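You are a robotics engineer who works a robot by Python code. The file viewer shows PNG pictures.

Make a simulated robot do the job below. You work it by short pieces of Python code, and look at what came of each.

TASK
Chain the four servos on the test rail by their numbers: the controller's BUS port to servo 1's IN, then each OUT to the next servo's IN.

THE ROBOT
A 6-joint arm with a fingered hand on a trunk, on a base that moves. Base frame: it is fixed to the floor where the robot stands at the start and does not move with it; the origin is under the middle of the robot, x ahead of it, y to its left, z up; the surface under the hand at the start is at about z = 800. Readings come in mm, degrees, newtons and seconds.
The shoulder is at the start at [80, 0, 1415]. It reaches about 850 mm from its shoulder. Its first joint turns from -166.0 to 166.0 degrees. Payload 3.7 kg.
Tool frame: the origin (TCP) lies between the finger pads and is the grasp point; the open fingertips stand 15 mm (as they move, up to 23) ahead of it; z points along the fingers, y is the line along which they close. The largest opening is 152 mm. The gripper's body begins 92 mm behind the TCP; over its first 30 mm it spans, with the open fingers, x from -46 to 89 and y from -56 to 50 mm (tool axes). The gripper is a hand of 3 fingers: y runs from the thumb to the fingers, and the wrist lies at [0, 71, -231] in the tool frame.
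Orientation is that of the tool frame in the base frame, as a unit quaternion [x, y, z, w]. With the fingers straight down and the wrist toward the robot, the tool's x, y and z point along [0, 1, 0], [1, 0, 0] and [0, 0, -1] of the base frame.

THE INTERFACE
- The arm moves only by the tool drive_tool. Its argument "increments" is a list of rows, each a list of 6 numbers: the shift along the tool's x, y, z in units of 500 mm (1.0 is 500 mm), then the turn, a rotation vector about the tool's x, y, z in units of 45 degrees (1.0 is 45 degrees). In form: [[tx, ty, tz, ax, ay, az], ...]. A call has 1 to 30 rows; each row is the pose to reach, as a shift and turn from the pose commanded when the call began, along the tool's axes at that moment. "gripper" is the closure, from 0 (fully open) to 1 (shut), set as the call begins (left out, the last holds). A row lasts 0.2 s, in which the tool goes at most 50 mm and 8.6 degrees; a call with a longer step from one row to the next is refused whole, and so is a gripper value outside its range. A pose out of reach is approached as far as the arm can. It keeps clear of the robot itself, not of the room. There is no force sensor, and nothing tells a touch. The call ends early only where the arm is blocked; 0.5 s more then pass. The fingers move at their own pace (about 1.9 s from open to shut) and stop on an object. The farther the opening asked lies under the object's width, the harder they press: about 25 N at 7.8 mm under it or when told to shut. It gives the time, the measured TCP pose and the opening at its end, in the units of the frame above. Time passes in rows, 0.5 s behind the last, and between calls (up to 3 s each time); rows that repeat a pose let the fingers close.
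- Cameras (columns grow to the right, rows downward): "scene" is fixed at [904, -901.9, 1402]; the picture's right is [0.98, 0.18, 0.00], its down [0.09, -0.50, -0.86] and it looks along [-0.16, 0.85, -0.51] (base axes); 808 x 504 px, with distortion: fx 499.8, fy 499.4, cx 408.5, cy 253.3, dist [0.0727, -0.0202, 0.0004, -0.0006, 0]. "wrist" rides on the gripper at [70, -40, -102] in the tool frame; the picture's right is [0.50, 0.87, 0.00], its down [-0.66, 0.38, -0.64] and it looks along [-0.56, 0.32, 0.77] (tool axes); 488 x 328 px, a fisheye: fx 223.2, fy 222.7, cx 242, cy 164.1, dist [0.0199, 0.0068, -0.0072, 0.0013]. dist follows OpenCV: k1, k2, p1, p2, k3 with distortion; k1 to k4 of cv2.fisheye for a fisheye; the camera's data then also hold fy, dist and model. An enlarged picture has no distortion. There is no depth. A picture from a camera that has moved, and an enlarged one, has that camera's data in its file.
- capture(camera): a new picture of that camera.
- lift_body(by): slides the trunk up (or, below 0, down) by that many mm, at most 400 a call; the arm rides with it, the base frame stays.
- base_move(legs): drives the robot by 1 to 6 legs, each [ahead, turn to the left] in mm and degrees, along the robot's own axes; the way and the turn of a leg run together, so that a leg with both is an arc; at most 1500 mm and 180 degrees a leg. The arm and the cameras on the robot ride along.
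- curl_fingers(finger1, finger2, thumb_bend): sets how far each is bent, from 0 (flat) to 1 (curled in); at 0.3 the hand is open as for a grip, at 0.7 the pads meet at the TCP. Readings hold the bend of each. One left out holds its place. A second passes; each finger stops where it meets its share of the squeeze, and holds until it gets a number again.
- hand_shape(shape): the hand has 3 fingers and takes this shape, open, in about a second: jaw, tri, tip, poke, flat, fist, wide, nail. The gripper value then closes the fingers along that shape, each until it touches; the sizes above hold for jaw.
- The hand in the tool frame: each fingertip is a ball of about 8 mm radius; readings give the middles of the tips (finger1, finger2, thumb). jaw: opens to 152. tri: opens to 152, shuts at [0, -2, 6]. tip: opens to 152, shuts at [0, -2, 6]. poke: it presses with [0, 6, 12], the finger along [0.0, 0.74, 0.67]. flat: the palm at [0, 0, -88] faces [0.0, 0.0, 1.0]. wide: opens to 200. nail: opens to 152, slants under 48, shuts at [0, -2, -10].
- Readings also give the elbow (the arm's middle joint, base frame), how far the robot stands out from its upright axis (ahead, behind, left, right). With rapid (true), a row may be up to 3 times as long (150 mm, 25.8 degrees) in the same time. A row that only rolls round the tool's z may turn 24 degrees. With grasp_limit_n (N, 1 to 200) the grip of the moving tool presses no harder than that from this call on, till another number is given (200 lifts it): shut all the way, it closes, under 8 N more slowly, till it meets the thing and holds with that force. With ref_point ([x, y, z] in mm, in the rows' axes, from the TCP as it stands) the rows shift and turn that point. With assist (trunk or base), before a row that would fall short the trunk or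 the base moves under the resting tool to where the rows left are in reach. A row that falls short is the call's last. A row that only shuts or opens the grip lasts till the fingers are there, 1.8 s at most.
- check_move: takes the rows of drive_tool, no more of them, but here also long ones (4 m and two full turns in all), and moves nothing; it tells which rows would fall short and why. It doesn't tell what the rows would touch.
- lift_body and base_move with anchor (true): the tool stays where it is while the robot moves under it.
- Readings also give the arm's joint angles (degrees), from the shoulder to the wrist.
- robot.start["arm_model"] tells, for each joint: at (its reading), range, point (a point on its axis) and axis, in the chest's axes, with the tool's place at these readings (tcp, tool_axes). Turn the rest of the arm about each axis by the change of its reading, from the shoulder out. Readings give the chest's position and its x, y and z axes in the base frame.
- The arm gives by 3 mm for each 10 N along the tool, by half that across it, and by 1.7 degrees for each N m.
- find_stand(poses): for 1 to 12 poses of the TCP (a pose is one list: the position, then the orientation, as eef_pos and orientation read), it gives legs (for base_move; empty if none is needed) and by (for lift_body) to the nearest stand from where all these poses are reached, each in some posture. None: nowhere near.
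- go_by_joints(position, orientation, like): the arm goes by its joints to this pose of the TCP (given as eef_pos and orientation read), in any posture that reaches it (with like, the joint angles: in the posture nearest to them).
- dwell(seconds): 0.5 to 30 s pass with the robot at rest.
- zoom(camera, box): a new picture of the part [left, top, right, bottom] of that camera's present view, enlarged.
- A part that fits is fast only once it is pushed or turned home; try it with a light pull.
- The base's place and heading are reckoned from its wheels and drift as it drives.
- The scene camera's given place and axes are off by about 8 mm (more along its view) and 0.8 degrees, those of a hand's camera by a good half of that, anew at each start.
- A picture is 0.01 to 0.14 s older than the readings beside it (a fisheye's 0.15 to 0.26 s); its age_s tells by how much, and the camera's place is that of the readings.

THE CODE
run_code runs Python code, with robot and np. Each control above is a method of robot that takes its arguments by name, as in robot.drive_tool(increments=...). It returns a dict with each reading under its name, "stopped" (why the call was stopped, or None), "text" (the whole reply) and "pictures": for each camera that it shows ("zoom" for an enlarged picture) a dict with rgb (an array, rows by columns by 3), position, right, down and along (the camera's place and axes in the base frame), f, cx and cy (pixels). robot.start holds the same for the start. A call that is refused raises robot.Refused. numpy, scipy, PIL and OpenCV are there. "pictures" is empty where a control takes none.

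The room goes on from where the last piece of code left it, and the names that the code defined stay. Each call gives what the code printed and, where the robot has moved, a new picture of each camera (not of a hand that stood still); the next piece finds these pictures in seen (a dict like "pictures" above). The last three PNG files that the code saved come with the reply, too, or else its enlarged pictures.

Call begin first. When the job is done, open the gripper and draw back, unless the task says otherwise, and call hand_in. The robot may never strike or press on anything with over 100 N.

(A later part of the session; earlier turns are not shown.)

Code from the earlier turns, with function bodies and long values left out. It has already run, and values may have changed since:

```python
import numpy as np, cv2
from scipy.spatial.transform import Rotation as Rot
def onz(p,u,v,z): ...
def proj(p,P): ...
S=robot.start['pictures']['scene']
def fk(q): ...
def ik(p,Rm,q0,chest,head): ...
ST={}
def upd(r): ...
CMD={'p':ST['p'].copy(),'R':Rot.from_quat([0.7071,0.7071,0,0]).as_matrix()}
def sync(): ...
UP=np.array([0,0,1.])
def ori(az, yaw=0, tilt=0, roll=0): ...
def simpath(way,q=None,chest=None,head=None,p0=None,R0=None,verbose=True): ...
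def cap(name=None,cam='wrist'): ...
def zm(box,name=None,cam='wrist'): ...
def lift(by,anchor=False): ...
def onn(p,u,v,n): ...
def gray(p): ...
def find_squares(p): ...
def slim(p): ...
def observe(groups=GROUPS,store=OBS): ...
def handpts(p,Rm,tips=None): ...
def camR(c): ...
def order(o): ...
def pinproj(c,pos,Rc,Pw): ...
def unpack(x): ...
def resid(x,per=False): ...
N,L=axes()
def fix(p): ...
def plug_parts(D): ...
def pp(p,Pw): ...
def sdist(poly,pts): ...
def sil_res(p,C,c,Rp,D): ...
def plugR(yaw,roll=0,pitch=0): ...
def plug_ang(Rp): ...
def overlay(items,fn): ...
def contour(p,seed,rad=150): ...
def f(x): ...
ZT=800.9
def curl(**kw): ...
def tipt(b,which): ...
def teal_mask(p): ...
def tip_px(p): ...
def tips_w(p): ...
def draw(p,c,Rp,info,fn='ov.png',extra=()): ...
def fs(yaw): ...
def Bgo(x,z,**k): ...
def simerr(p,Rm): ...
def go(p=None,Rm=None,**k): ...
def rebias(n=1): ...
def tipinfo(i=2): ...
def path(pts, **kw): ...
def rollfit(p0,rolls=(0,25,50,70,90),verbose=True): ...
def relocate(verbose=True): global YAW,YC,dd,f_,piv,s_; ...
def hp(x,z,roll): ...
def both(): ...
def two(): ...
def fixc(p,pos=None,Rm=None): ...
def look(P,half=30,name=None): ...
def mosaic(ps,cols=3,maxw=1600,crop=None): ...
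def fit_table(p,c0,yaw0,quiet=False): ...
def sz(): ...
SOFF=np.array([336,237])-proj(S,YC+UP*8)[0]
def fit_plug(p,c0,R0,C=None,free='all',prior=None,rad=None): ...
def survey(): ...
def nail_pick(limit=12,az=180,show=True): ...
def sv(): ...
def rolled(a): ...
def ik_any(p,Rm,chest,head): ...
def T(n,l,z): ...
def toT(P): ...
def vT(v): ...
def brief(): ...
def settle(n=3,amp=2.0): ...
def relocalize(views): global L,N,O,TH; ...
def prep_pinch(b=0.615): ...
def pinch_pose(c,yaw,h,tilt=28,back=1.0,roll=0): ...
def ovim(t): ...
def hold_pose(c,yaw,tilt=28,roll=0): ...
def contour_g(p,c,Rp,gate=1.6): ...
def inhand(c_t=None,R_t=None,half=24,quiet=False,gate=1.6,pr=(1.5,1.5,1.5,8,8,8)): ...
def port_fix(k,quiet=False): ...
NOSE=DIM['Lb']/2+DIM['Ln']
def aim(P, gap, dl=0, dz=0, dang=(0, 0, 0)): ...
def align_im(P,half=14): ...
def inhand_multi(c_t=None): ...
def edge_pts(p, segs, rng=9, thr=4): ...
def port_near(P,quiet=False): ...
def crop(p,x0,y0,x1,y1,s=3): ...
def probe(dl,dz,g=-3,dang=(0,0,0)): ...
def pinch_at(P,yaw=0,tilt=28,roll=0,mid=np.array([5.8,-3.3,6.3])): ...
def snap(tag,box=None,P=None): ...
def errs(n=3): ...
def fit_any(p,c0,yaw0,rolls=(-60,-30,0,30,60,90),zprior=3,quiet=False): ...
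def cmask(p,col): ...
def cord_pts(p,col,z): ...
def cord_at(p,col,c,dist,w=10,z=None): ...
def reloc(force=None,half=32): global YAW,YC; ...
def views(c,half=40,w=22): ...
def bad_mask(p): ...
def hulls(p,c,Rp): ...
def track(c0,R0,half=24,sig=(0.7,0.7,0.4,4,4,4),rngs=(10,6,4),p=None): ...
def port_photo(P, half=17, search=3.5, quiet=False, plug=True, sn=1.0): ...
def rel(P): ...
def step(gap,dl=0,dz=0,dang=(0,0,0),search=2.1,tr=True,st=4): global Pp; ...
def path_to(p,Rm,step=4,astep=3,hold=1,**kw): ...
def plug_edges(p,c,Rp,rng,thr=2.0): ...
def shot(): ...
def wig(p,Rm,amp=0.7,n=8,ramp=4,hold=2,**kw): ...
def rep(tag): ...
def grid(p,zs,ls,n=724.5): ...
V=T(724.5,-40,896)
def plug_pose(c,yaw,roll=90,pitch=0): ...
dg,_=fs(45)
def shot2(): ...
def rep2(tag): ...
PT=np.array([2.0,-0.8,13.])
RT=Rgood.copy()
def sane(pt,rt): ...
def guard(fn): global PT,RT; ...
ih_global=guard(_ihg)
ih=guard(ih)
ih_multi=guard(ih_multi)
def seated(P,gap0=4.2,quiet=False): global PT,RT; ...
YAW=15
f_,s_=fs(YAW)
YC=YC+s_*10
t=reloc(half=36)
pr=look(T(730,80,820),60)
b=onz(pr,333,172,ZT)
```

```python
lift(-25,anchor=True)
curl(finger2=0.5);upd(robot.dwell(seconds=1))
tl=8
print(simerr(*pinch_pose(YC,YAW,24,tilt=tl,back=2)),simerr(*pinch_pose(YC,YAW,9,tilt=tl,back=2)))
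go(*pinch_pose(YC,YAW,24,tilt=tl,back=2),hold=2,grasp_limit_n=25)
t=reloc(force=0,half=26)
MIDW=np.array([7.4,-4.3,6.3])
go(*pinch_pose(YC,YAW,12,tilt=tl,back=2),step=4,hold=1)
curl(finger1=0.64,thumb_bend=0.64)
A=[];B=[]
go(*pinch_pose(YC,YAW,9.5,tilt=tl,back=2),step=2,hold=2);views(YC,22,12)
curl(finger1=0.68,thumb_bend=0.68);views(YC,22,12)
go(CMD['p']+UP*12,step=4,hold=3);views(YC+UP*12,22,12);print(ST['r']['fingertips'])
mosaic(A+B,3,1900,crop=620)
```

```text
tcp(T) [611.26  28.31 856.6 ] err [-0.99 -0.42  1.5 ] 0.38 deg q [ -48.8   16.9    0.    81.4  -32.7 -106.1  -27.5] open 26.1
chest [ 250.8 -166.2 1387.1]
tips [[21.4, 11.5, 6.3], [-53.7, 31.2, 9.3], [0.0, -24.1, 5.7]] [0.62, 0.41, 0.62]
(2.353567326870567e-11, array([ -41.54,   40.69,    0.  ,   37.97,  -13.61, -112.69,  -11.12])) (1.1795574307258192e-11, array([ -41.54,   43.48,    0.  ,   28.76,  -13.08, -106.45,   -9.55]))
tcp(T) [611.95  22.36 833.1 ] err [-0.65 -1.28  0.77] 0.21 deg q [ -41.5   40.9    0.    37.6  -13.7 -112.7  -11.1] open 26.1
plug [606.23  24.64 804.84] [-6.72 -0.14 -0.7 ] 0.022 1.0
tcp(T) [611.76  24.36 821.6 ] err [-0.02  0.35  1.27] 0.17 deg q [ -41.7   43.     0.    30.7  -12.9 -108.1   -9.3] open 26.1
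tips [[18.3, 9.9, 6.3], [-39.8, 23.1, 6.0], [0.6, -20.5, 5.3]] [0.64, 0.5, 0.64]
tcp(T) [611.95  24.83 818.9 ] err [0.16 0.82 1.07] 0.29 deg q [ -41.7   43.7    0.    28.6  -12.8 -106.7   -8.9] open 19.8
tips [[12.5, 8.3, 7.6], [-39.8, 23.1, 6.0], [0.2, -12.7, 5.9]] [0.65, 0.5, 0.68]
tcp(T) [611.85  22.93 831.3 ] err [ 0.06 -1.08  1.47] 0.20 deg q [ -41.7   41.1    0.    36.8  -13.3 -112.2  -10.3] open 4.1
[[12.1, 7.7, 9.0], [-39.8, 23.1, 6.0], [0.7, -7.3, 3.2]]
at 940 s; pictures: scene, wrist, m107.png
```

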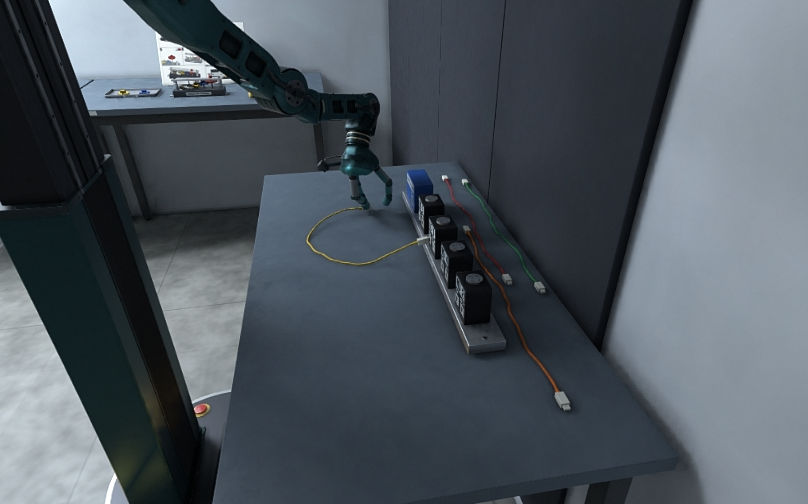

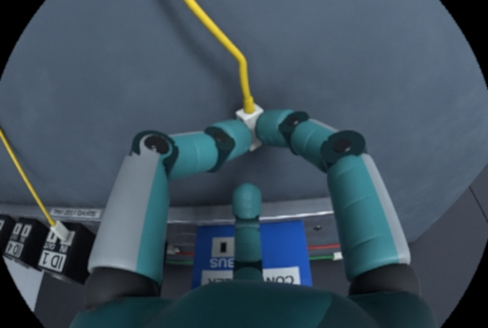

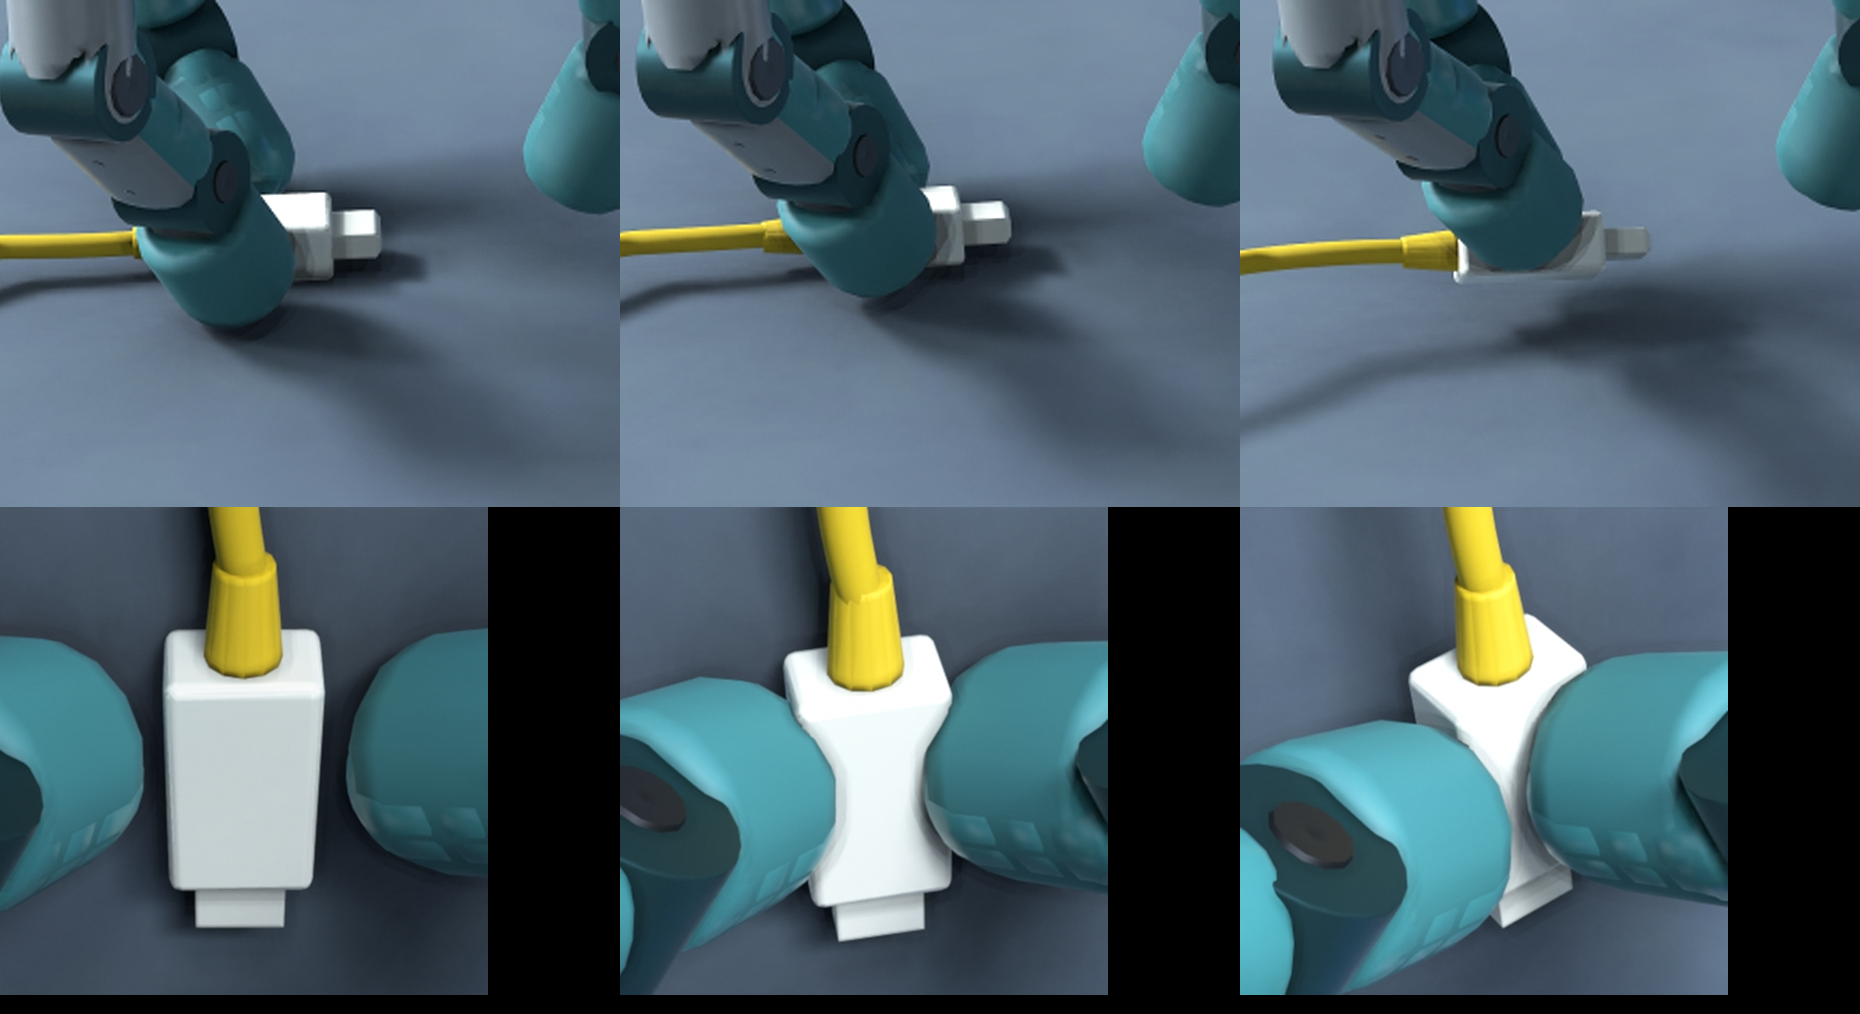

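```python
go(CMD['p']-UP*8,step=4,hold=1,quiet=True)
curl(finger1=0.62,thumb_bend=0.62)
go(*pinch_pose(YC,YAW,20,tilt=tl,back=2),hold=3,quiet=True)
t=reloc(half=26)
go(*pinch_pose(YC,YAW,12,tilt=tl,back=2),step=4,hold=1,quiet=True)
curl(finger1=0.64,thumb_bend=0.64)
A=[];B=[]
go(*pinch_pose(YC,YAW,9.3,tilt=tl,back=2),step=2,hold=2)
curl(finger1=0.655,thumb_bend=0.655);views(YC,22,12)
curl(finger1=0.666,thumb_bend=0.666);views(YC,22,12)
go(CMD['p']+UP*12,step=4,hold=6);views(YC+UP*12,22,12);print(ST['r']['fingertips'])
mosaic(A+B,3,1900,crop=620)
```

```text
tips [[20.9, 12.3, 6.6], [-39.8, 23.1, 6.0], [0.4, -22.2, 5.4]] [0.61, 0.5, 0.62]
plug [608.97  23.94 804.28] [-8.01 -0.31 -0.66] 0.021 1.0
tips [[16.9, 10.3, 6.0], [-39.8, 23.1, 6.0], [-0.5, -19.7, 6.6]] [0.64, 0.5, 0.64]
tcp(T) [614.14  23.01 817.4 ] err [-0.38 -0.18 -0.23] 0.49 deg q [ -41.3   45.1    0.    25.5  -12.4 -105.3   -8. ] open 19.3
tips [[15.0, 9.1, 6.2], [-39.8, 23.1, 6.0], [0.9, -16.9, 5.7]] [0.65, 0.5, 0.65]
tips [[13.9, 8.4, 7.1], [-39.8, 23.1, 6.0], [0.0, -16.0, 7.2]] [0.66, 0.5, 0.67]
tcp(T) [614.16  24.72 829.8 ] err [-0.36  1.53  0.17] 0.49 deg q [ -41.4   42.5    0.    33.9  -12.8 -110.9   -9.2] open 12.3
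[[13.9, 8.4, 7.1], [-39.8, 23.1, 6.0], [0.0, -16.0, 7.2]]
at 949 s; pictures: scene, wrist, m108.png
```

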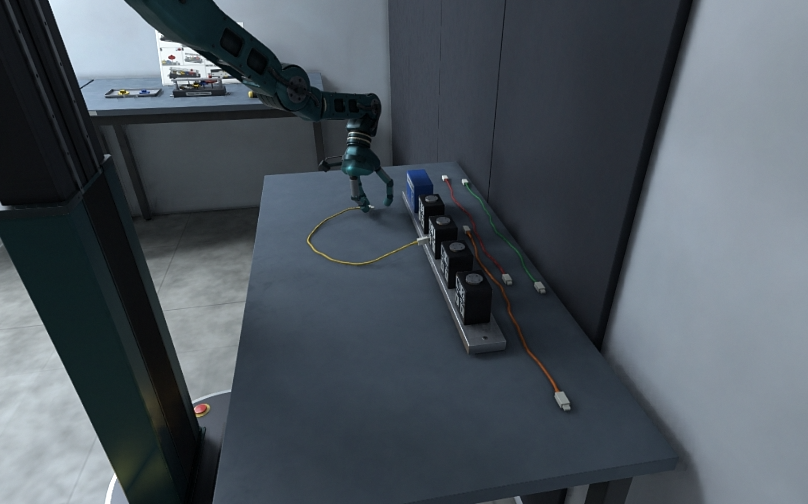

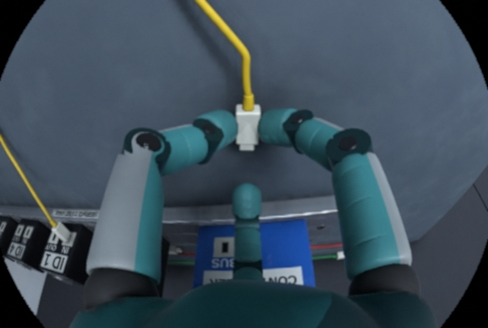

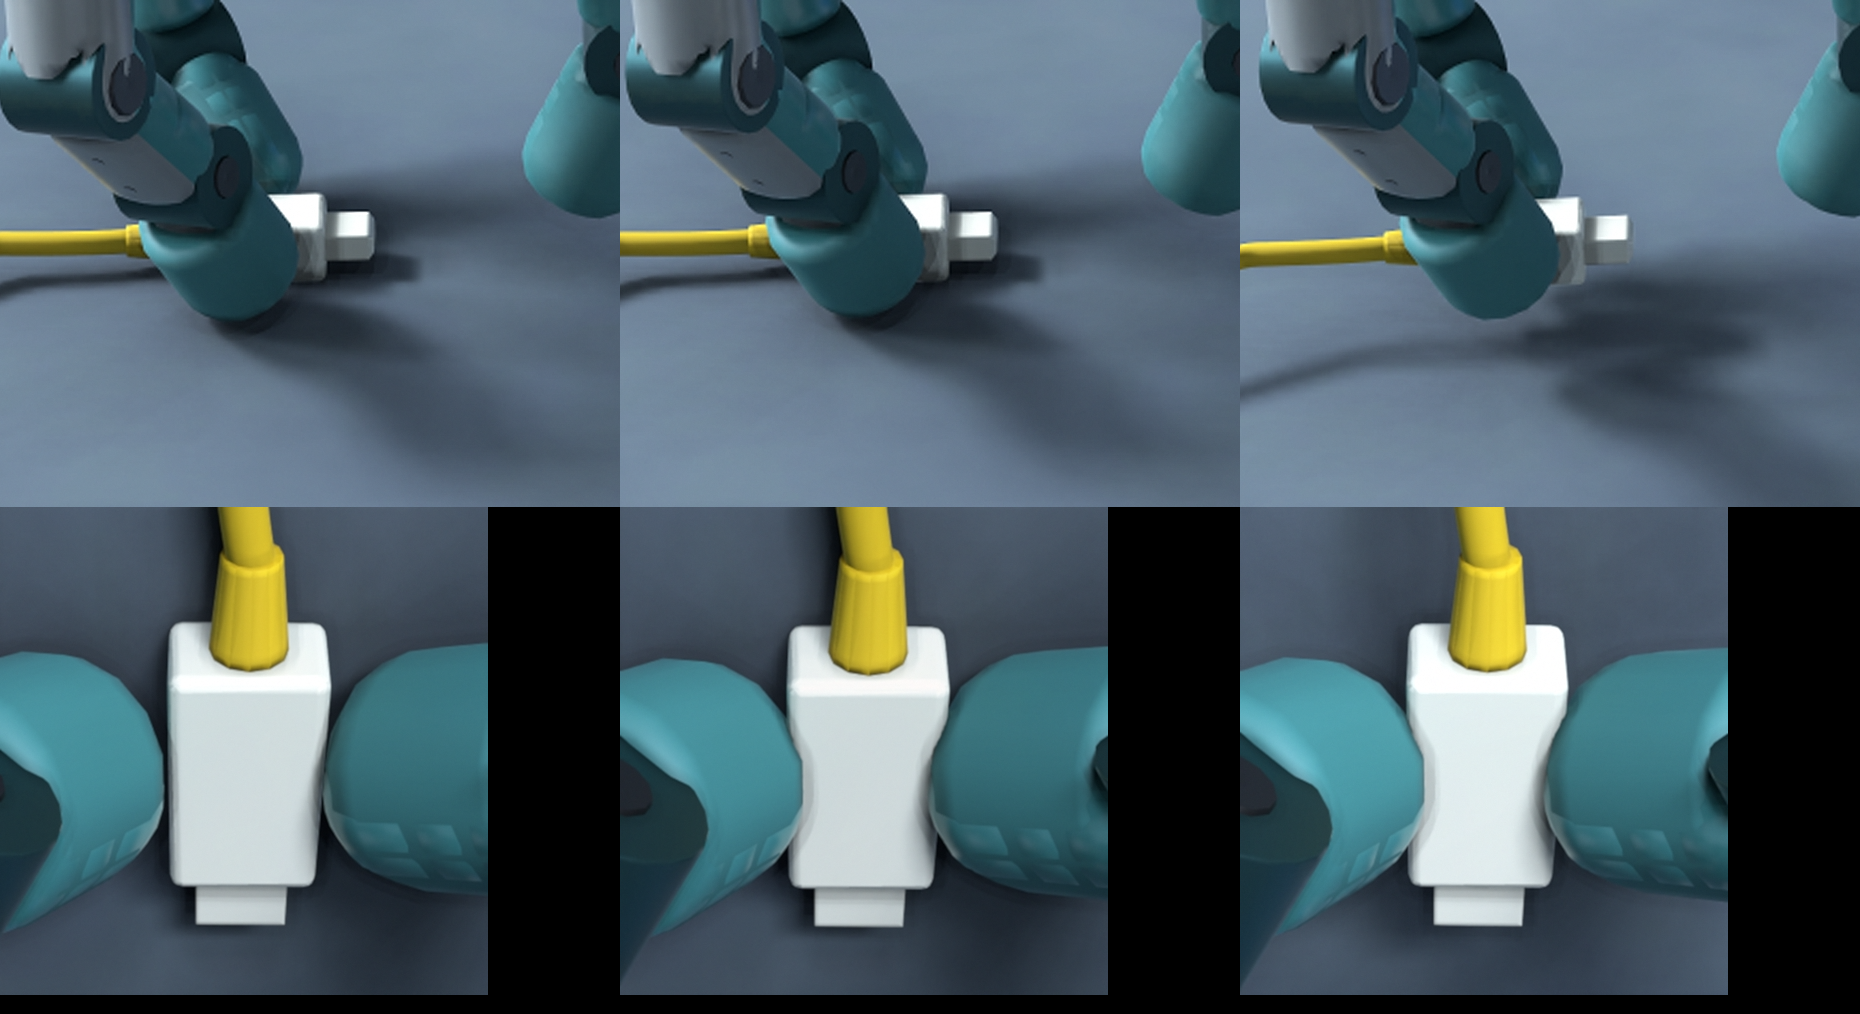

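```python
ROLL=0
def sane(pt,rt):
    a=plug_ang(ori(150,0,20)@rt);return np.linalg.norm(pt-np.array([5.5,-3,9.]))<10 and abs(a[0])<22 and abs(a[1]-ROLL)<25 and abs(a[2])<30
def aim(P,gap,dl=0,dz=0,dang=(0,0,0)):
    Rp=plugR(dang[0],ROLL+dang[1],dang[2]);Rm=Rp@RT.T;c=P-N*gap+L*dl+UP*dz-Rp[:,0]*NOSE
    return c-Rm@PT,Rm
def plug_pose(c,yaw,roll=None,pitch=0):
    Rm=plugR(yaw,ROLL if roll is None else roll,pitch)@RT.T;return c-Rm@PT,Rm
PT=(YC+UP*12.5-CMD['p'])@CMD['R'];RT=CMD['R'].T@plugR(YAW,0)
t=ih(sig=(1,1,1.5,4,4,4));t=ih(sig=(1,1,1.5,4,4,4))
lift(78);curl(finger2=0.0);upd(robot.dwell(seconds=1.5));print(ST['r']['fingertips'])
cD=V+dg*8+UP*5
way=[plug_pose(T(630,0,900),30),plug_pose(cD-dg*30+UP*12,45),plug_pose(cD+UP*8,45)]
simpath(way)
for w_ in way: go(*w_,step=12,astep=5,hold=2)
settle(3)
t2=ih_multi(yaws=(-3,0,3))
uv=proj(S,cD)[0]+SOFF;SB=[uv[0]-12,uv[1]-9,uv[0]+12,uv[1]+9]
mosaic([ovim(t),ovim(t2),zm(SB,cam='scene')],3,1900)
```

```text
in hand [ 5.89 -3.54 13.17] ang [-8.95  0.34 -0.1 ] med 0.023 156 dx [ 0.11  0.21  1.29  0.31  0.17 -0.95]
in hand [ 5.91 -3.54 13.09] ang [-8.99  0.3  -0.12] med 0.016 158 dx [-0.   -0.03 -0.08 -0.05  0.01 -0.03]
tcp(T) [614.47  22.77 907.1 ] err [0. 0. 0.] 0.00 deg q [ -41.3   42.5    0.    33.9  -12.8 -110.9   -9.3] open 12.3
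chest [ 252.2 -168.3 1464.8]
tips [[14.0, 8.8, 6.0], [-86.1, 48.4, -5.5], [0.5, -15.9, 5.9]] [0.66, 0.18, 0.66]
[[14.0, 8.8, 6.0], [-98.6, 57.5, -12.6], [0.5, -15.9, 5.9]]
  sim [634.16   2.72 913.93] q [ -40.83   31.65    0.     55.97  -32.45 -105.6   -51.52] worst 0.0 jump 9
  sim [712.26 -51.85 926.93] q [-30.01  35.07   0.    52.56 -36.65 -90.8  -72.94] worst 0.0 jump 8
  sim [733.48 -30.64 922.93] q [-30.88  45.21   0.    31.69 -36.94 -82.71 -65.81] worst 0.0 jump 21
tcp(T) [634.03   2.72 915.6 ] err [-0.13 -0.    1.67] 0.15 deg q [ -40.6   31.2    0.    57.1  -32.5 -106.1  -52. ] open 12.3
tcp(T) [711.71 -51.64 928.  ] err [-0.55  0.21  1.07] 0.36 deg q [-29.8  34.7   0.   53.6 -36.7 -91.3 -73. ] open 12.3
tcp(T) [732.26 -31.63 924.4 ] err [-1.21 -1.    1.47] 0.33 deg q [-30.7  44.3   0.   33.9 -37.  -83.7 -66.3] open 12.3
bias [-0.77 -0.68  0.95] [ 0.02 -0.25 -0.28]
in hand [ 5.62 -3.16 12.84] ang [51.78 -1.04 -0.67] score 5 0.124 14
at 961 s; pictures: scene, wrist, m109.png
```

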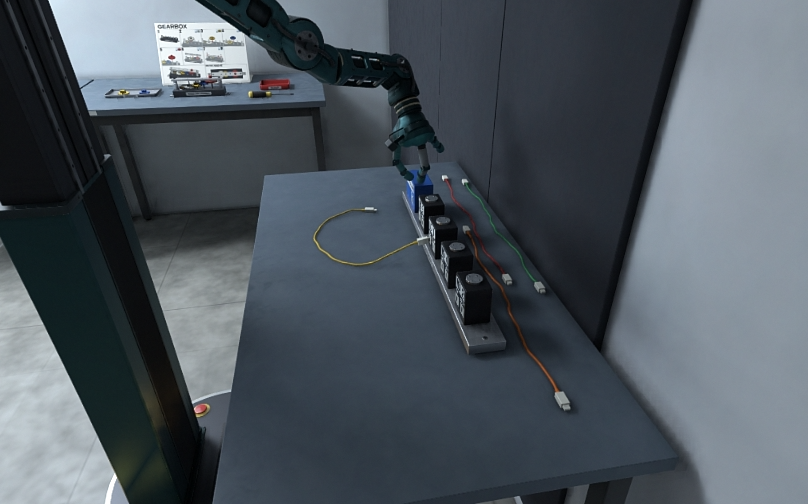

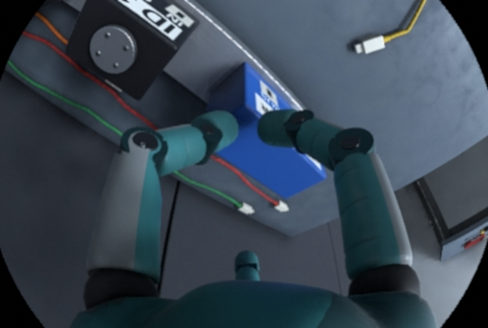

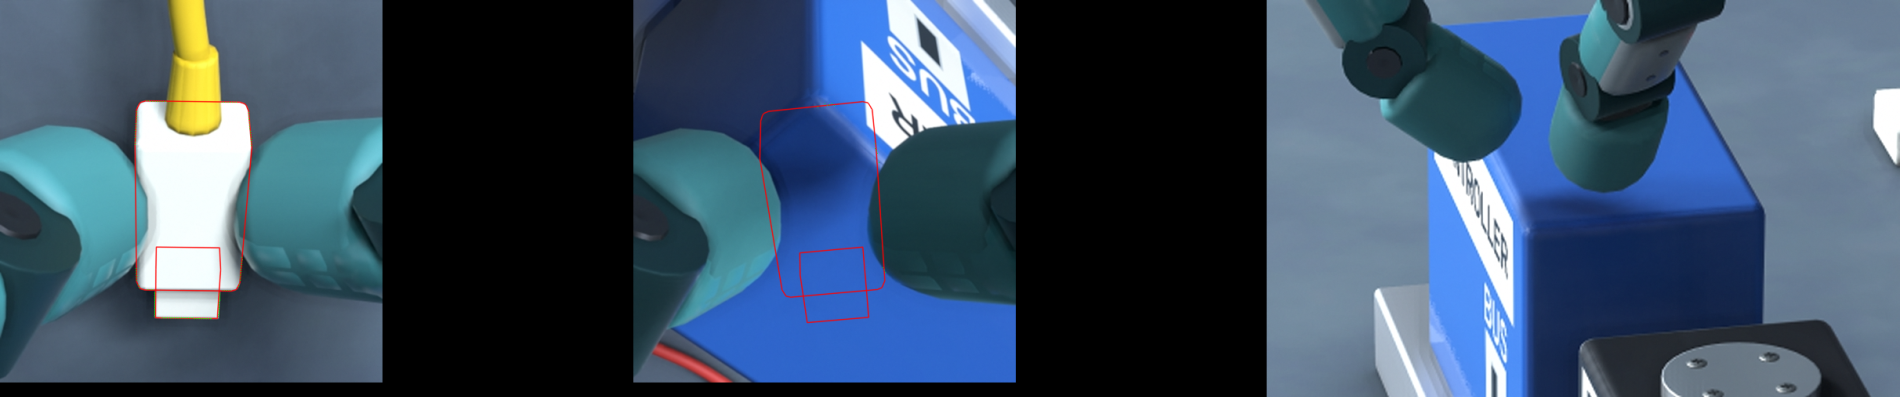

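```python
wf=fixc(seen['wrist']);YC=onz(wf,374,44,ZT+5);e=onz(wf,358,48,ZT+5)-YC;YAW=np.degrees(np.arctan2(e@L,e@N));print(toT(YC),YAW)
def scan(poses,zs=(1300,1330,1360,1390,1420,1450,1475),dn=0):
    for z in zs:
        ch=ST['chest']+N*dn;ch[2]=z
        print(z,[(lambda q: None if q is None else (int(q[3]),int(q[5]),int(q[6])))(ik_any(*P_,ch,ST['head'])) for P_ in poses])
cD=V+dg*11+UP*5
scan([(YC-UP*6,ori(180,YAW,0)),(YC+UP*40,ori(180,YAW,0)),(T(650,-20,905),ori(180,30,0)),(cD+UP*10,ori(180,45,0)),(cD-UP*5,ori(180,45,0)),pinch_at(cD,45,28)])
```

```text
[614.94  32.64 805.9 ] -20.477685897796192
1300 [None, None, None, (71, -99, -115), (69, -97, -113), (92, -103, -81)]
1330 [(27, -111, -29), None, (81, -113, -99), (67, -95, -111), (65, -93, -109), (88, -99, -78)]
1360 [None, None, (77, -109, -95), (62, -90, -108), (59, -88, -106), (84, -94, -75)]
1390 [None, None, (71, -104, -91), (56, -86, -104), (52, -83, -101), (79, -89, -72)]
1420 [None, None, (65, -99, -87), (48, -80, -99), (43, -77, -96), (73, -83, -68)]
1450 [None, None, (57, -94, -82), (36, -73, -93), (27, -68, -88), (66, -78, -65)]
1475 [None, None, (50, -89, -78), (13, -62, -82), None, (59, -72, -62)]
at 961 s; pictures: none, as the robot has not moved
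```

```python
def ik_any(p,Rm,chest,head):
    for q5,q6,q7 in [(0,-70,0),(0,-70,-120),(0,-70,120),(-30,-90,150),(30,-90,-150)]:
        q,e=ik(p,Rm,[0,40,0,50,q5,q6,q7],chest,head)
        if e<1:return q
    return None
for az in (0,):
    scan([(YC-UP*6,ori(az,YAW,0)),(YC+UP*50,ori(az,YAW,0)),(T(650,-20,905),ori(az,30,0)),(cD+UP*10,ori(az,45,0)),(cD-UP*5,ori(az,45,0))])
print(ST['q'])
```

```text
1300 [(88, -74, 143), (96, -84, 147), None, None, (44, -113, 73)]
1330 [(82, -68, 140), (92, -79, 145), (81, -113, 99), (41, -111, 71), (37, -108, 68)]
1360 [(75, -62, 137), (87, -73, 142), (76, -109, 95), (31, -104, 65), (21, -99, 61)]
1390 [(68, -56, 133), (81, -68, 139), (71, -105, 91), None, None]
1420 [(58, -49, 128), (74, -62, 136), (65, -100, 86), None, None]
1450 [(46, -42, 122), (67, -55, 133), (57, -94, 82), None, None]
1475 [(30, -34, 111), (59, -50, 129), (49, -89, 78), None, None]
[-30.6  44.5   0.   33.6 -37.  -83.6 -66.2]
at 961 s; pictures: none, as the robot has not moved
```

```python
def chest_to(z,anchor=False):
    d=z-ST['chest'][2]
    if abs(d)>4: lift(d,anchor=anchor)
def nail_pick(limit=15,az=180,back=0.0,up=20):
    upd(robot.hand_shape(shape='nail'))
    go(YC+UP*50,ori(az,YAW,0),gripper=0.72,hold=8,quiet=True,grasp_limit_n=30)
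    reloc(force=0,half=36);go(YC+UP*32,ori(az,YAW,0),hold=2,quiet=True);t=reloc(force=0)
    Rm=ori(az,YAW,0);G=YC-Rm@np.array([0,-4.6,0])-fs(YAW)[0]*back;G[2]=ZT-1.0
    go(G+UP*12,Rm,step=10,quiet=True);go(G,Rm,step=4,hold=1,quiet=True)
    r=go(G,Rm,hold=8,gripper=1.0,grasp_limit_n=limit,quiet=True)
    r=go(G+UP*up,Rm,step=6,hold=1,quiet=True);print(r['fingertips'],r['opening'])
    return G,Rm,t
upd(robot.hand_shape(shape='nail'))
way=[(CMD['p']+UP*20,CMD['R']),(T(640,0,950),ori(120,10,0)),(T(620,20,960),ori(60,0,0)),(T(615,30,970),ori(0,-20,0))]
simpath(way)
for w_ in way: go(*w_,astep=8,gripper=0.72,quiet=True)
chest_to(1350);settle(3)
G,Rm,t=nail_pick(az=0)
mosaic([ovim(t),look(YC+UP*20,28),sz()],3,1900)
```

```text
sim [732.7  -31.32 943.88] q [-30.95  42.15   0.    42.6  -36.76 -89.08 -70.13] worst 0.0 jump 9
  sim [640.   0. 950.] q [ -33.52   51.74    0.     23.48   -4.62 -115.     -6.97] worst 0.2 jump 7
  sim [620.  20. 960.] q [ -28.44   35.74    0.     58.02   36.42 -112.74   67.13] worst 7.5 jump 9
  sim [615.  30. 970.] q [-31.9   18.74   0.    89.3   24.17 -75.91 142.74] worst 0.0 jump 8
Traceback (most recent call last):
  File "code170", line 16, in <module>
    for w_ in way: go(*w_,astep=8,gripper=0.72,quiet=True)
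                   ~~^^^^^^^^^^^^^^^^^^^^^^^^^^^^^^^^^^^^^
  File "code27", line 12, in go
    if w>1: raise RuntimeError('not reachable in sim %.1f %s'%(w,q))
            ^^^^^^^^^^^^^^^^^^^^^^^^^^^^^^^^^^^^^^^^^^^^^^^^^^^^^^^^
RuntimeError: not reachable in sim 7.1 [ -28.44   35.86    0.     57.8    36.39 -112.66   67.07]
at 965 s; pictures: scene, wrist
```

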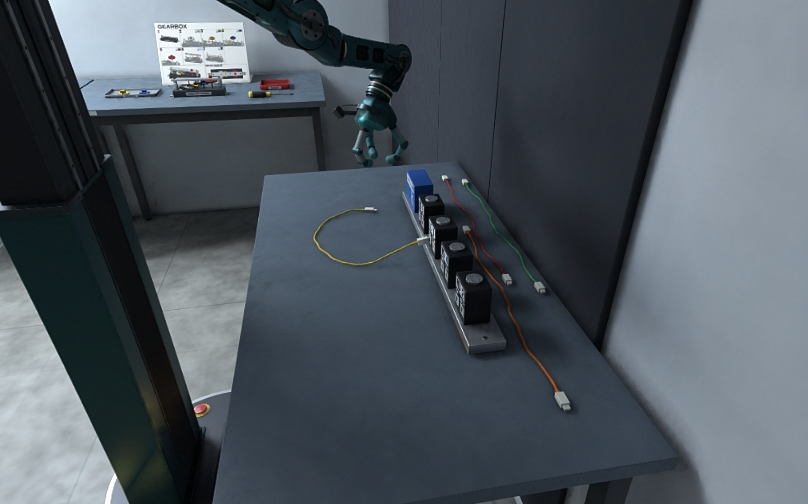

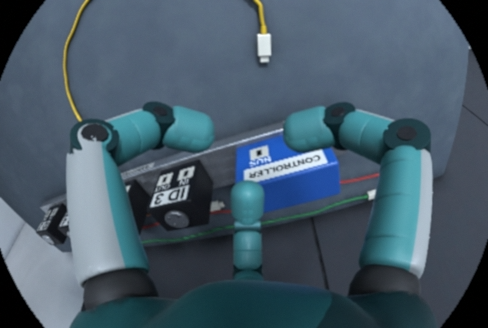

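```python
way=[(T(640,0,950),ori(70,30,20)),(T(630,15,960),ori(10,30,20)),(T(615,30,970),ori(0,-20,0))]
simpath(way)
for w_ in way: go(*w_,astep=8,gripper=0.72,quiet=True)
chest_to(1350);settle(3)
G,Rm,t=nail_pick(az=0)
mosaic([ovim(t),look(YC+UP*20,28),sz()],3,1900)
```

```text
sim [640.   0. 950.] q [ -29.72   25.96    0.     73.23   14.14 -115.     21.97] worst 22.6 jump 17
  sim [630.  15. 960.] q [-25.48  17.17   0.    87.37  40.25 -95.02  75.43] worst 6.8 jump 7
  sim [615.  30. 970.] q [-31.9   18.82   0.    89.16  24.18 -75.87 142.72] worst 0.0 jump 9
Traceback (most recent call last):
  File "code171", line 3, in <module>
    for w_ in way: go(*w_,astep=8,gripper=0.72,quiet=True)
                   ~~^^^^^^^^^^^^^^^^^^^^^^^^^^^^^^^^^^^^^
  File "code27", line 12, in go
    if w>1: raise RuntimeError('not reachable in sim %.1f %s'%(w,q))
            ^^^^^^^^^^^^^^^^^^^^^^^^^^^^^^^^^^^^^^^^^^^^^^^^^^^^^^^^
RuntimeError: not reachable in sim 22.6 [ -29.72   25.96    0.     73.23   14.14 -115.     21.97]
at 965 s; pictures: none, as the robot has not moved
```

```python
way=[(T(625,0,905),ori(85,30,15)),(T(620,10,905),ori(30,30,15)),(T(615,25,950),ori(0,-20,0))]
simpath(way)
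for w_ in way: go(*w_,astep=8,gripper=0.72,quiet=True)
go(CMD['p']+UP*25,quiet=True)
chest_to(1350);settle(3)
G,Rm,t=nail_pick(az=0)
mosaic([ovim(t),look(YC+UP*20,28),sz()],3,1900)
```

```text
sim [625.  -0. 905.] q [ -32.72   29.42    0.     59.73    4.75 -113.82    8.18] worst 6.6 jump 14
  sim [620.  10. 905.] q [-27.03  22.61   0.    69.27  33.92 -99.7   55.87] worst 0.0 jump 7
  sim [615.  25. 950.] q [-31.3   17.87   0.    86.25  24.95 -72.59 140.5 ] worst 0.0 jump 8
Traceback (most recent call last):
  File "code172", line 3, in <module>
    for w_ in way: go(*w_,astep=8,gripper=0.72,quiet=True)
                   ~~^^^^^^^^^^^^^^^^^^^^^^^^^^^^^^^^^^^^^
  File "code27", line 12, in go
    if w>1: raise RuntimeError('not reachable in sim %.1f %s'%(w,q))
            ^^^^^^^^^^^^^^^^^^^^^^^^^^^^^^^^^^^^^^^^^^^^^^^^^^^^^^^^
RuntimeError: not reachable in sim 6.6 [ -32.72   29.42    0.     59.73    4.75 -113.82    8.18]
at 965 s; pictures: none, as the robot has not moved
```

```python
BOXES=[((320,-760,0),(965,310,ZT)),((712,-580,0),(792,104,821)),((724,-512,0),(778,66,897)),((965,-2000,0),(1200,2000,3000)),((685,-495,0),(725,0,854))]
def hand_spheres():
    tp=np.array(ST['r']['fingertips']);out=[]
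    for t in tp:
        r=np.hypot(*t[:2]);d=np.array([t[0],t[1],0])/max(r,1e-6)
        out.append((t,10));kn=d*(62+0.25*max(r-14,0))+[0,0,-36-0.15*max(r-14,0)];out.append((kn,13));out.append(((kn+t)/2+[0,0,4],12))
    out+=[(np.array([0,0,-115.]),55),(np.array([70,-40,-108.]),25),(np.array([0,71,-231.]),55)]
    return np.array([o[0] for o in out]),np.array([o[1] for o in out])
def clear(p,Rm,hs=None,boxes=None):
    X,r=hand_spheres() if hs is None else hs;Y=toT(p+X@Rm.T);m=1e9
    for lo,hi in (BOXES if boxes is None else boxes):
        d=np.linalg.norm(np.maximum(np.maximum(np.array(lo)-Y,Y-np.array(hi)),0),axis=1)-r;m=min(m,d.min())
    return m
def fkw(q):
    Rc=Rot.from_euler('z',ST['head'],degrees=True).as_matrix();a,b,pts=fk(q);return ST['chest']+Rc@a,Rc@b,[ST['chest']+Rc@x for x in pts]
def ik_near(p,Rm,q0,j7=None):
    best=None
    for q5,q6,q7 in [tuple(q0[4:]),(0,-70,0),(0,-70,-120),(0,-70,120),(-30,-90,150),(30,-90,-150)]:
        q,e=ik(p,Rm,[q0[0],30,0,60,q5,q6,q7],ST['chest'],ST['head'])
        if e<1 and q[5]<0 and q[3]>14 and (best is None or abs(q-q0).sum()<abs(best-q0).sum()):best=q
    return best
def jmove(p,Rm,margin=8,dry=False,hold=1,step=35,**kw):
    q0=ik_near(CMD['p'],CMD['R'],ST['q']);q0=ST['q'] if q0 is None else q0;q1=ik_near(p,Rm,q0)
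    if q1 is None: raise RuntimeError('no IK')
    F=[fkw(q0+(q1-q0)*k/20) for k in range(21)]
    Ln=sum(np.linalg.norm(F[k+1][0]-F[k][0]) for k in range(20));An=sum(np.degrees(Rot.from_matrix(F[k][1].T@F[k+1][1]).magnitude()) for k in range(20))
    n=int(max(2,Ln/step+1,An/6+1));hs=hand_spheres();d0=CMD['p']-F[0][0]
    pts=[(lambda f:(f[0]+d0*(1-k/n),f[1]))(fkw(q0+(q1-q0)*k/n)) for k in range(1,n)]+[(np.array(p,float),Rm)]
    cl=[clear(a,b,hs) for a,b in pts];lim=min(margin,clear(CMD['p'],CMD['R'],hs)-1,cl[-1]-1)
    print('jmove rows',n,'clear %.0f'%min(cl),'q',np.round(q1))
    if min(cl)<lim: raise RuntimeError('too close %.1f'%min(cl))
    if dry: return pts
    pts+=[pts[-1]]*hold
    for i in range(0,len(pts),20):
        path(pts[i:i+20],**kw)
        if np.linalg.norm(ST['p']-CMD['p'])>8: brief();sync();raise RuntimeError('off')
jmove(T(615,28,975),ori(0,-20,0),gripper=0.72);brief()
chest_to(1350);settle(3)
G,Rm,t=nail_pick(az=0)
mosaic([ovim(t),look(YC+UP*20,28),sz()],3,1900)
```

```text
jmove rows 28 clear 46 q [-32.  19.   0.  90.  24. -77. 143.]
tcp(T) [614.45  28.79 975.2 ] err [-0.55  0.79  0.2 ] 0.20 deg q [-31.2  18.7   0.   90.4  24.6 -77.2 142.8] open 41.6
tcp(T) [615.72  28.19 862.  ] err [0. 0. 0.] 0.00 deg q [-31.2  18.7   0.   89.9  24.6 -76.7 142.4] open 41.6
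chest [ 251.8 -167.8 1354. ]
bias [ 0.22 -0.11 -1.72] [-0.03  0.06  0.  ]
plug [615.81  32.21 805.39] [-15.92  -1.7    1.8 ] 0.022 0.76
plug [614.87  31.87 804.74] [-15.21  -1.56   2.67] 0.029 0.72
[[12.1, 7.2, -11.1], [-12.1, 7.2, -10.9], [0.1, -18.8, -9.5]] 15.9
at 986 s; pictures: scene, wrist, m110.png
```

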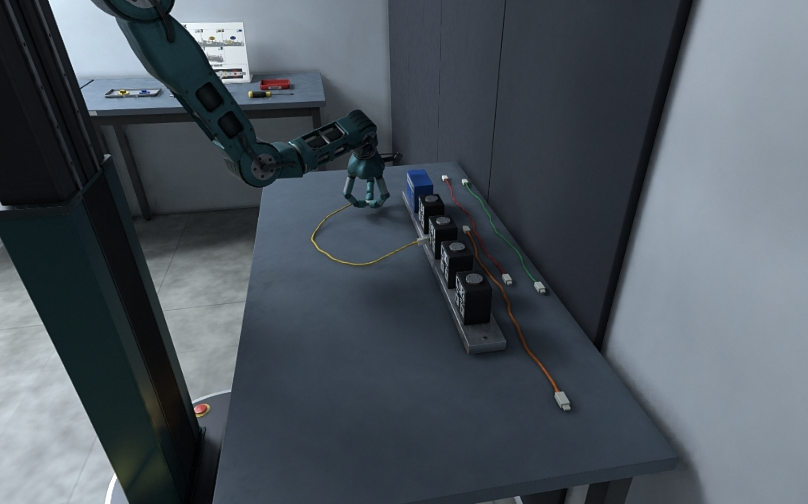

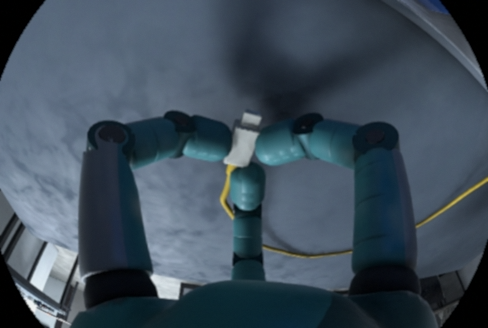

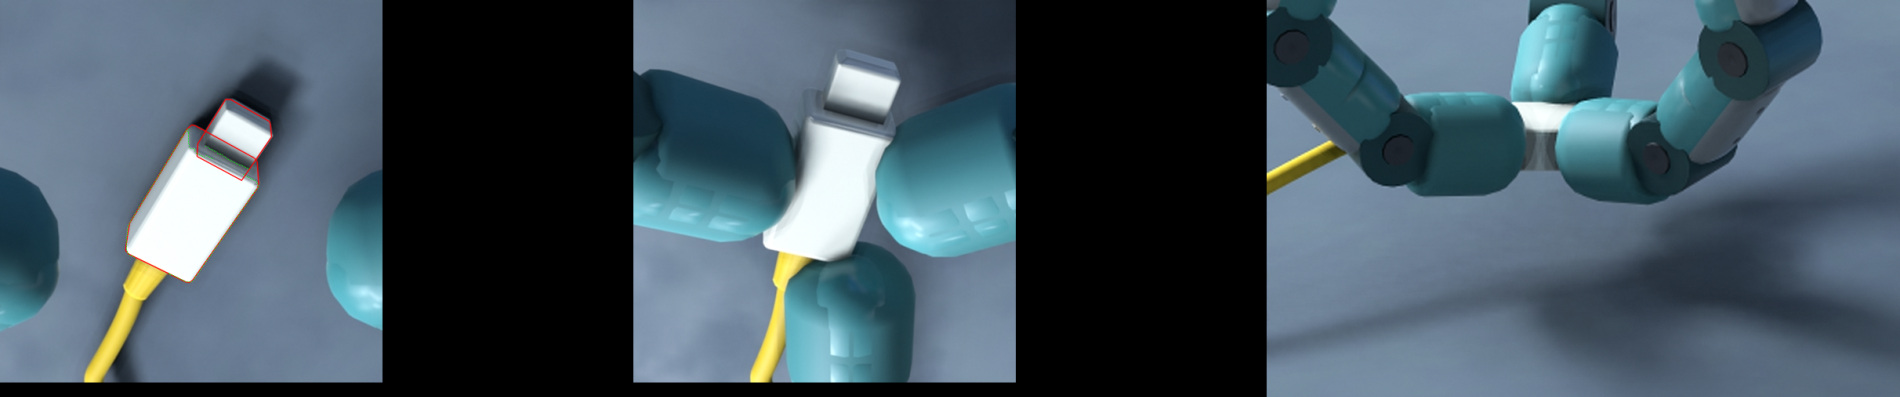

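```python
def score(p,c,Rp):
    E=plug_edges(p,c,Rp,3)
    return np.exp(-(np.array([abs((pp(p,(c+Rp@e[0])[None])[0]-e[1])@e[2]) for e in E])/0.8)**2).sum()
def ih_nail(az,quiet=False):
    global PT,RT
    c0=CMD['p']+CMD['R']@np.array([0,-4.6,-5.7]);p=look(c0,28);res=[];Rb=CMD['R']@ori(az,0,0).T
    f=Rb@N
    for y in (-20,-10,0,10,20):
        for sh in (-2,0,2):
            try:_,c,Rp,info=track(c0+f*sh,Rb@plugR(y,0),p=p,rngs=(12,7,3),sig=(1.5,1.5,0.3,3,3,8))
            except Exception: continue
            res.append((score(p,c,Rp),c,Rp,info))
    sc,c,Rp,info=max(res,key=lambda r:r[0]);PT=(c-CMD['p'])@CMD['R'];RT=CMD['R'].T@Rp
    if not quiet:print('nail hold',PT,plug_ang(ori(az,0,0)@RT),'score %.0f'%sc)
    return p,c,Rp,info
import io,contextlib
with contextlib.redirect_stdout(io.StringIO()): t=ih_nail(0)
a_=plug_ang(ori(0,0,0)@RT);print(PT,a_)
def nail_pose(c,yaw,az):
    Rm=ori(az,yaw-plug_ang(ori(az,0,0)@RT)[0],0);return c-Rm@np.array([PT[0],PT[1],-5.8]),Rm
way=[(T(630,0,910),ori(0,20,0)),nail_pose(cD+UP*12,45,0),nail_pose(cD,45,0)]
simpath(way);mosaic([ovim(t)],1)
```

```text
[ 1.25 -4.76 -6.04] [13.66 -2.8  -0.71]
  sim [630.   0. 910.] q [ -24.21   27.8     0.     85.69   41.65 -105.22  108.57] worst 0.0 jump 7
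  sim [733.68 -36.94 907.2 ] q [ -16.19   48.67    0.     45.22   39.49 -102.73   80.76] worst 0.0 jump 18
  sim [733.68 -36.94 895.2 ] q [ -16.19   49.04    0.     41.85   39.11 -100.4    78.82] worst 0.0 jump 3
at 986 s; pictures: m111.png
```

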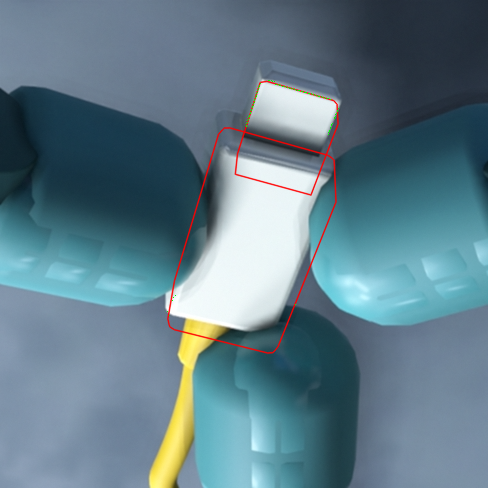

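```python
PT=np.array([3.7,-5.3,-6.]);cD=V+dg*12+UP*5
go(T(630,0,912),ori(0,20,0),step=20,quiet=True)
go(*nail_pose(cD+UP*12,45,0),step=20,hold=2)
A=[];B=[];rep2('above')
go(*nail_pose(cD+UP*1.0,45,0),step=3,hold=2);rep2('down')
go(CMD['p'],hold=6,gripper=0.78,quiet=True);rep2('open')
go(CMD['p']+UP*25,step=8,hold=2,quiet=True);A.append(crop(zm(SB,cam='scene'),180,60,560,440,1.25));B.append(look(cD,24)['rgb'][6:481,6:481])
mosaic(A+B,4,1900)
```

```text
tcp(T) [732.24 -39.14 907.  ] err [-0.34 -1.17 -0.2 ] 0.29 deg q [ -15.8   48.     0.    46.6   39.7 -103.3   81.3] open 14.1
above [-0.34 -1.17 -0.2 ] [11.6, 6.4, -9.6] [0.2, -18.7, -9.7]
tcp(T) [730.18 -39.73 898.4 ] err [-2.4  -1.77  2.2 ] 0.33 deg q [ -15.8   48.4    0.    43.9   39.4 -101.4   79.6] open 14.3
down [-2.4  -1.77  2.2 ] [11.1, 6.7, -10.9] [0.2, -18.7, -9.7]
open [-0.64 -1.38 -0.1 ] [21.6, 12.5, -10.3] [0.0, -25.1, -9.1]
at 995 s; pictures: scene, wrist, m112.png
```

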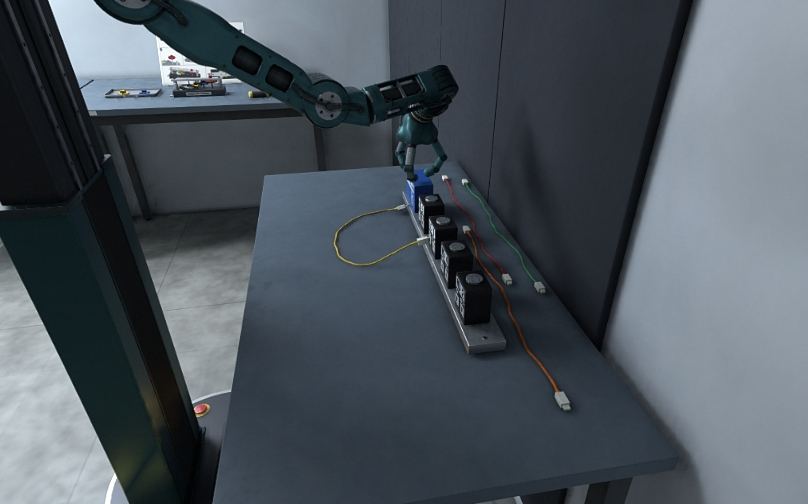

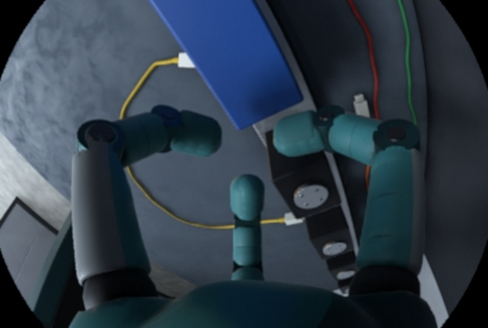

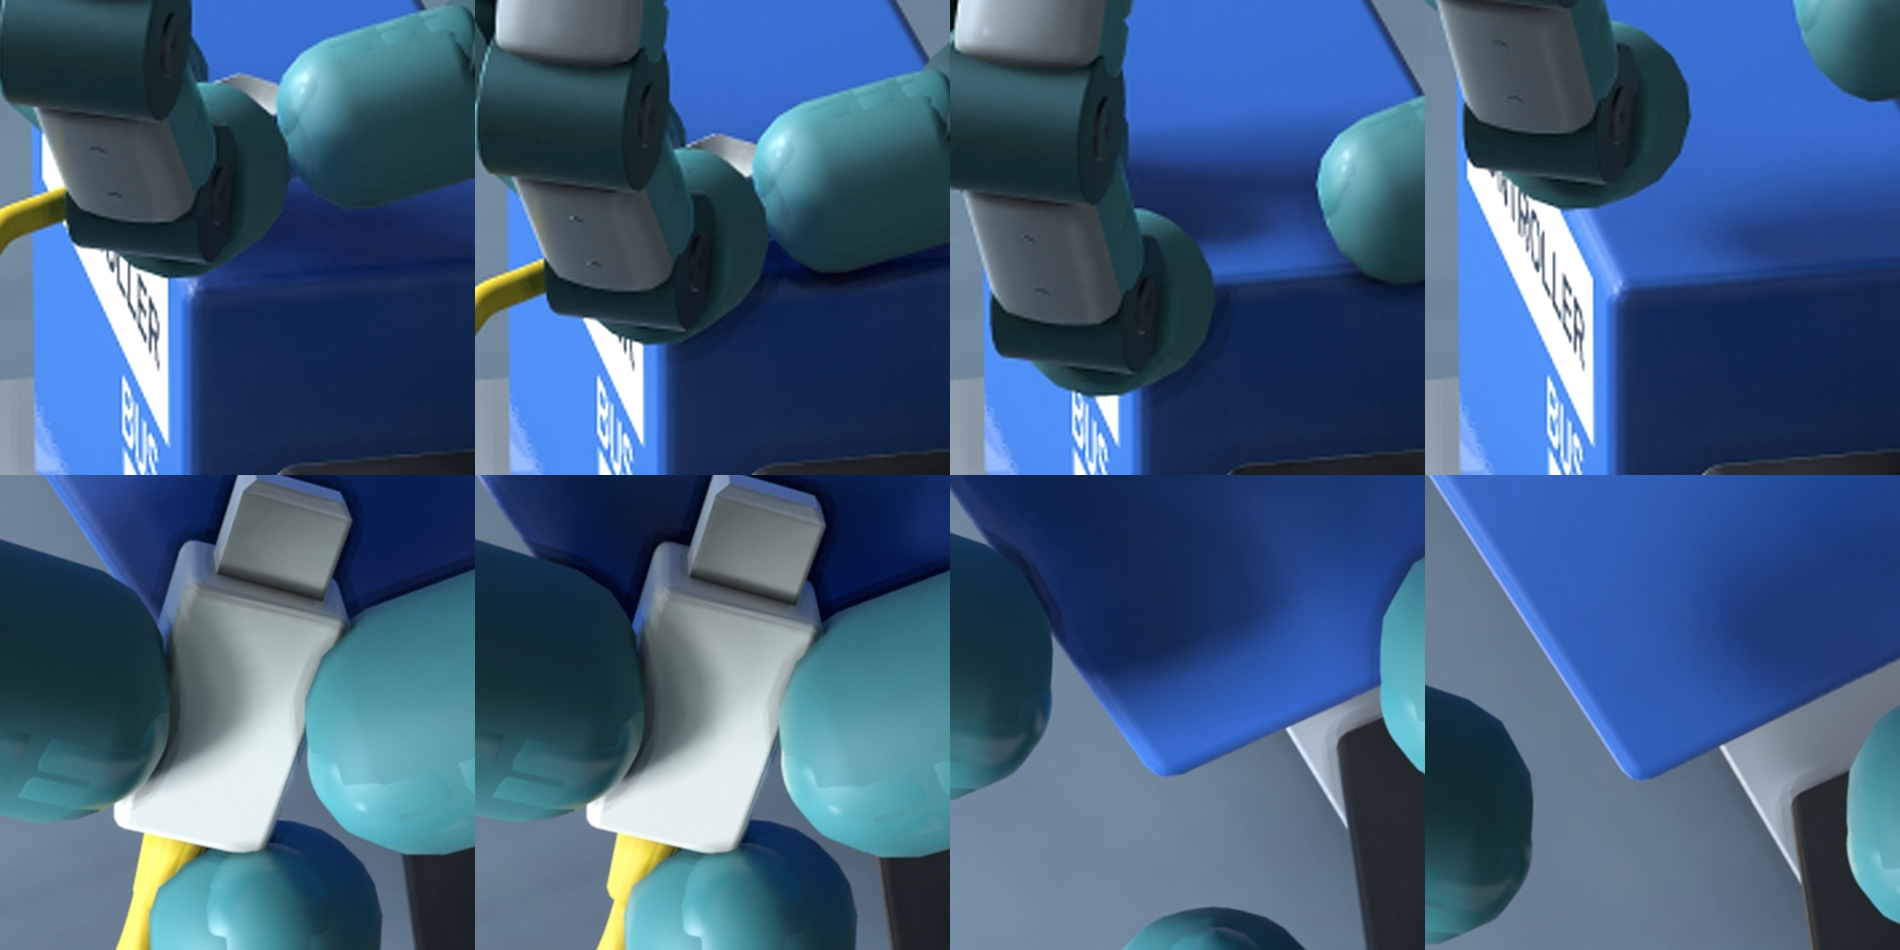

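```python
jmove(T(640,-10,915),ori(0,-10,0));brief()
w=fixc(cap());p=look(T(670,-5,805),70)
mosaic([p,zm([370,185,420,225],cam='scene')],2,1900)
```

```text
jmove rows 8 clear 13 q [-24.  23.   0.  95.  32. -92. 133.]
tcp(T) [639.7 -11.4 914.6] err [-0.3 -1.4 -0.4] 0.28 deg q [-23.7  23.3   0.   94.6  32.4 -92.6 132.9] open 33.0
at 997 s; pictures: scene, wrist, m113.png
```

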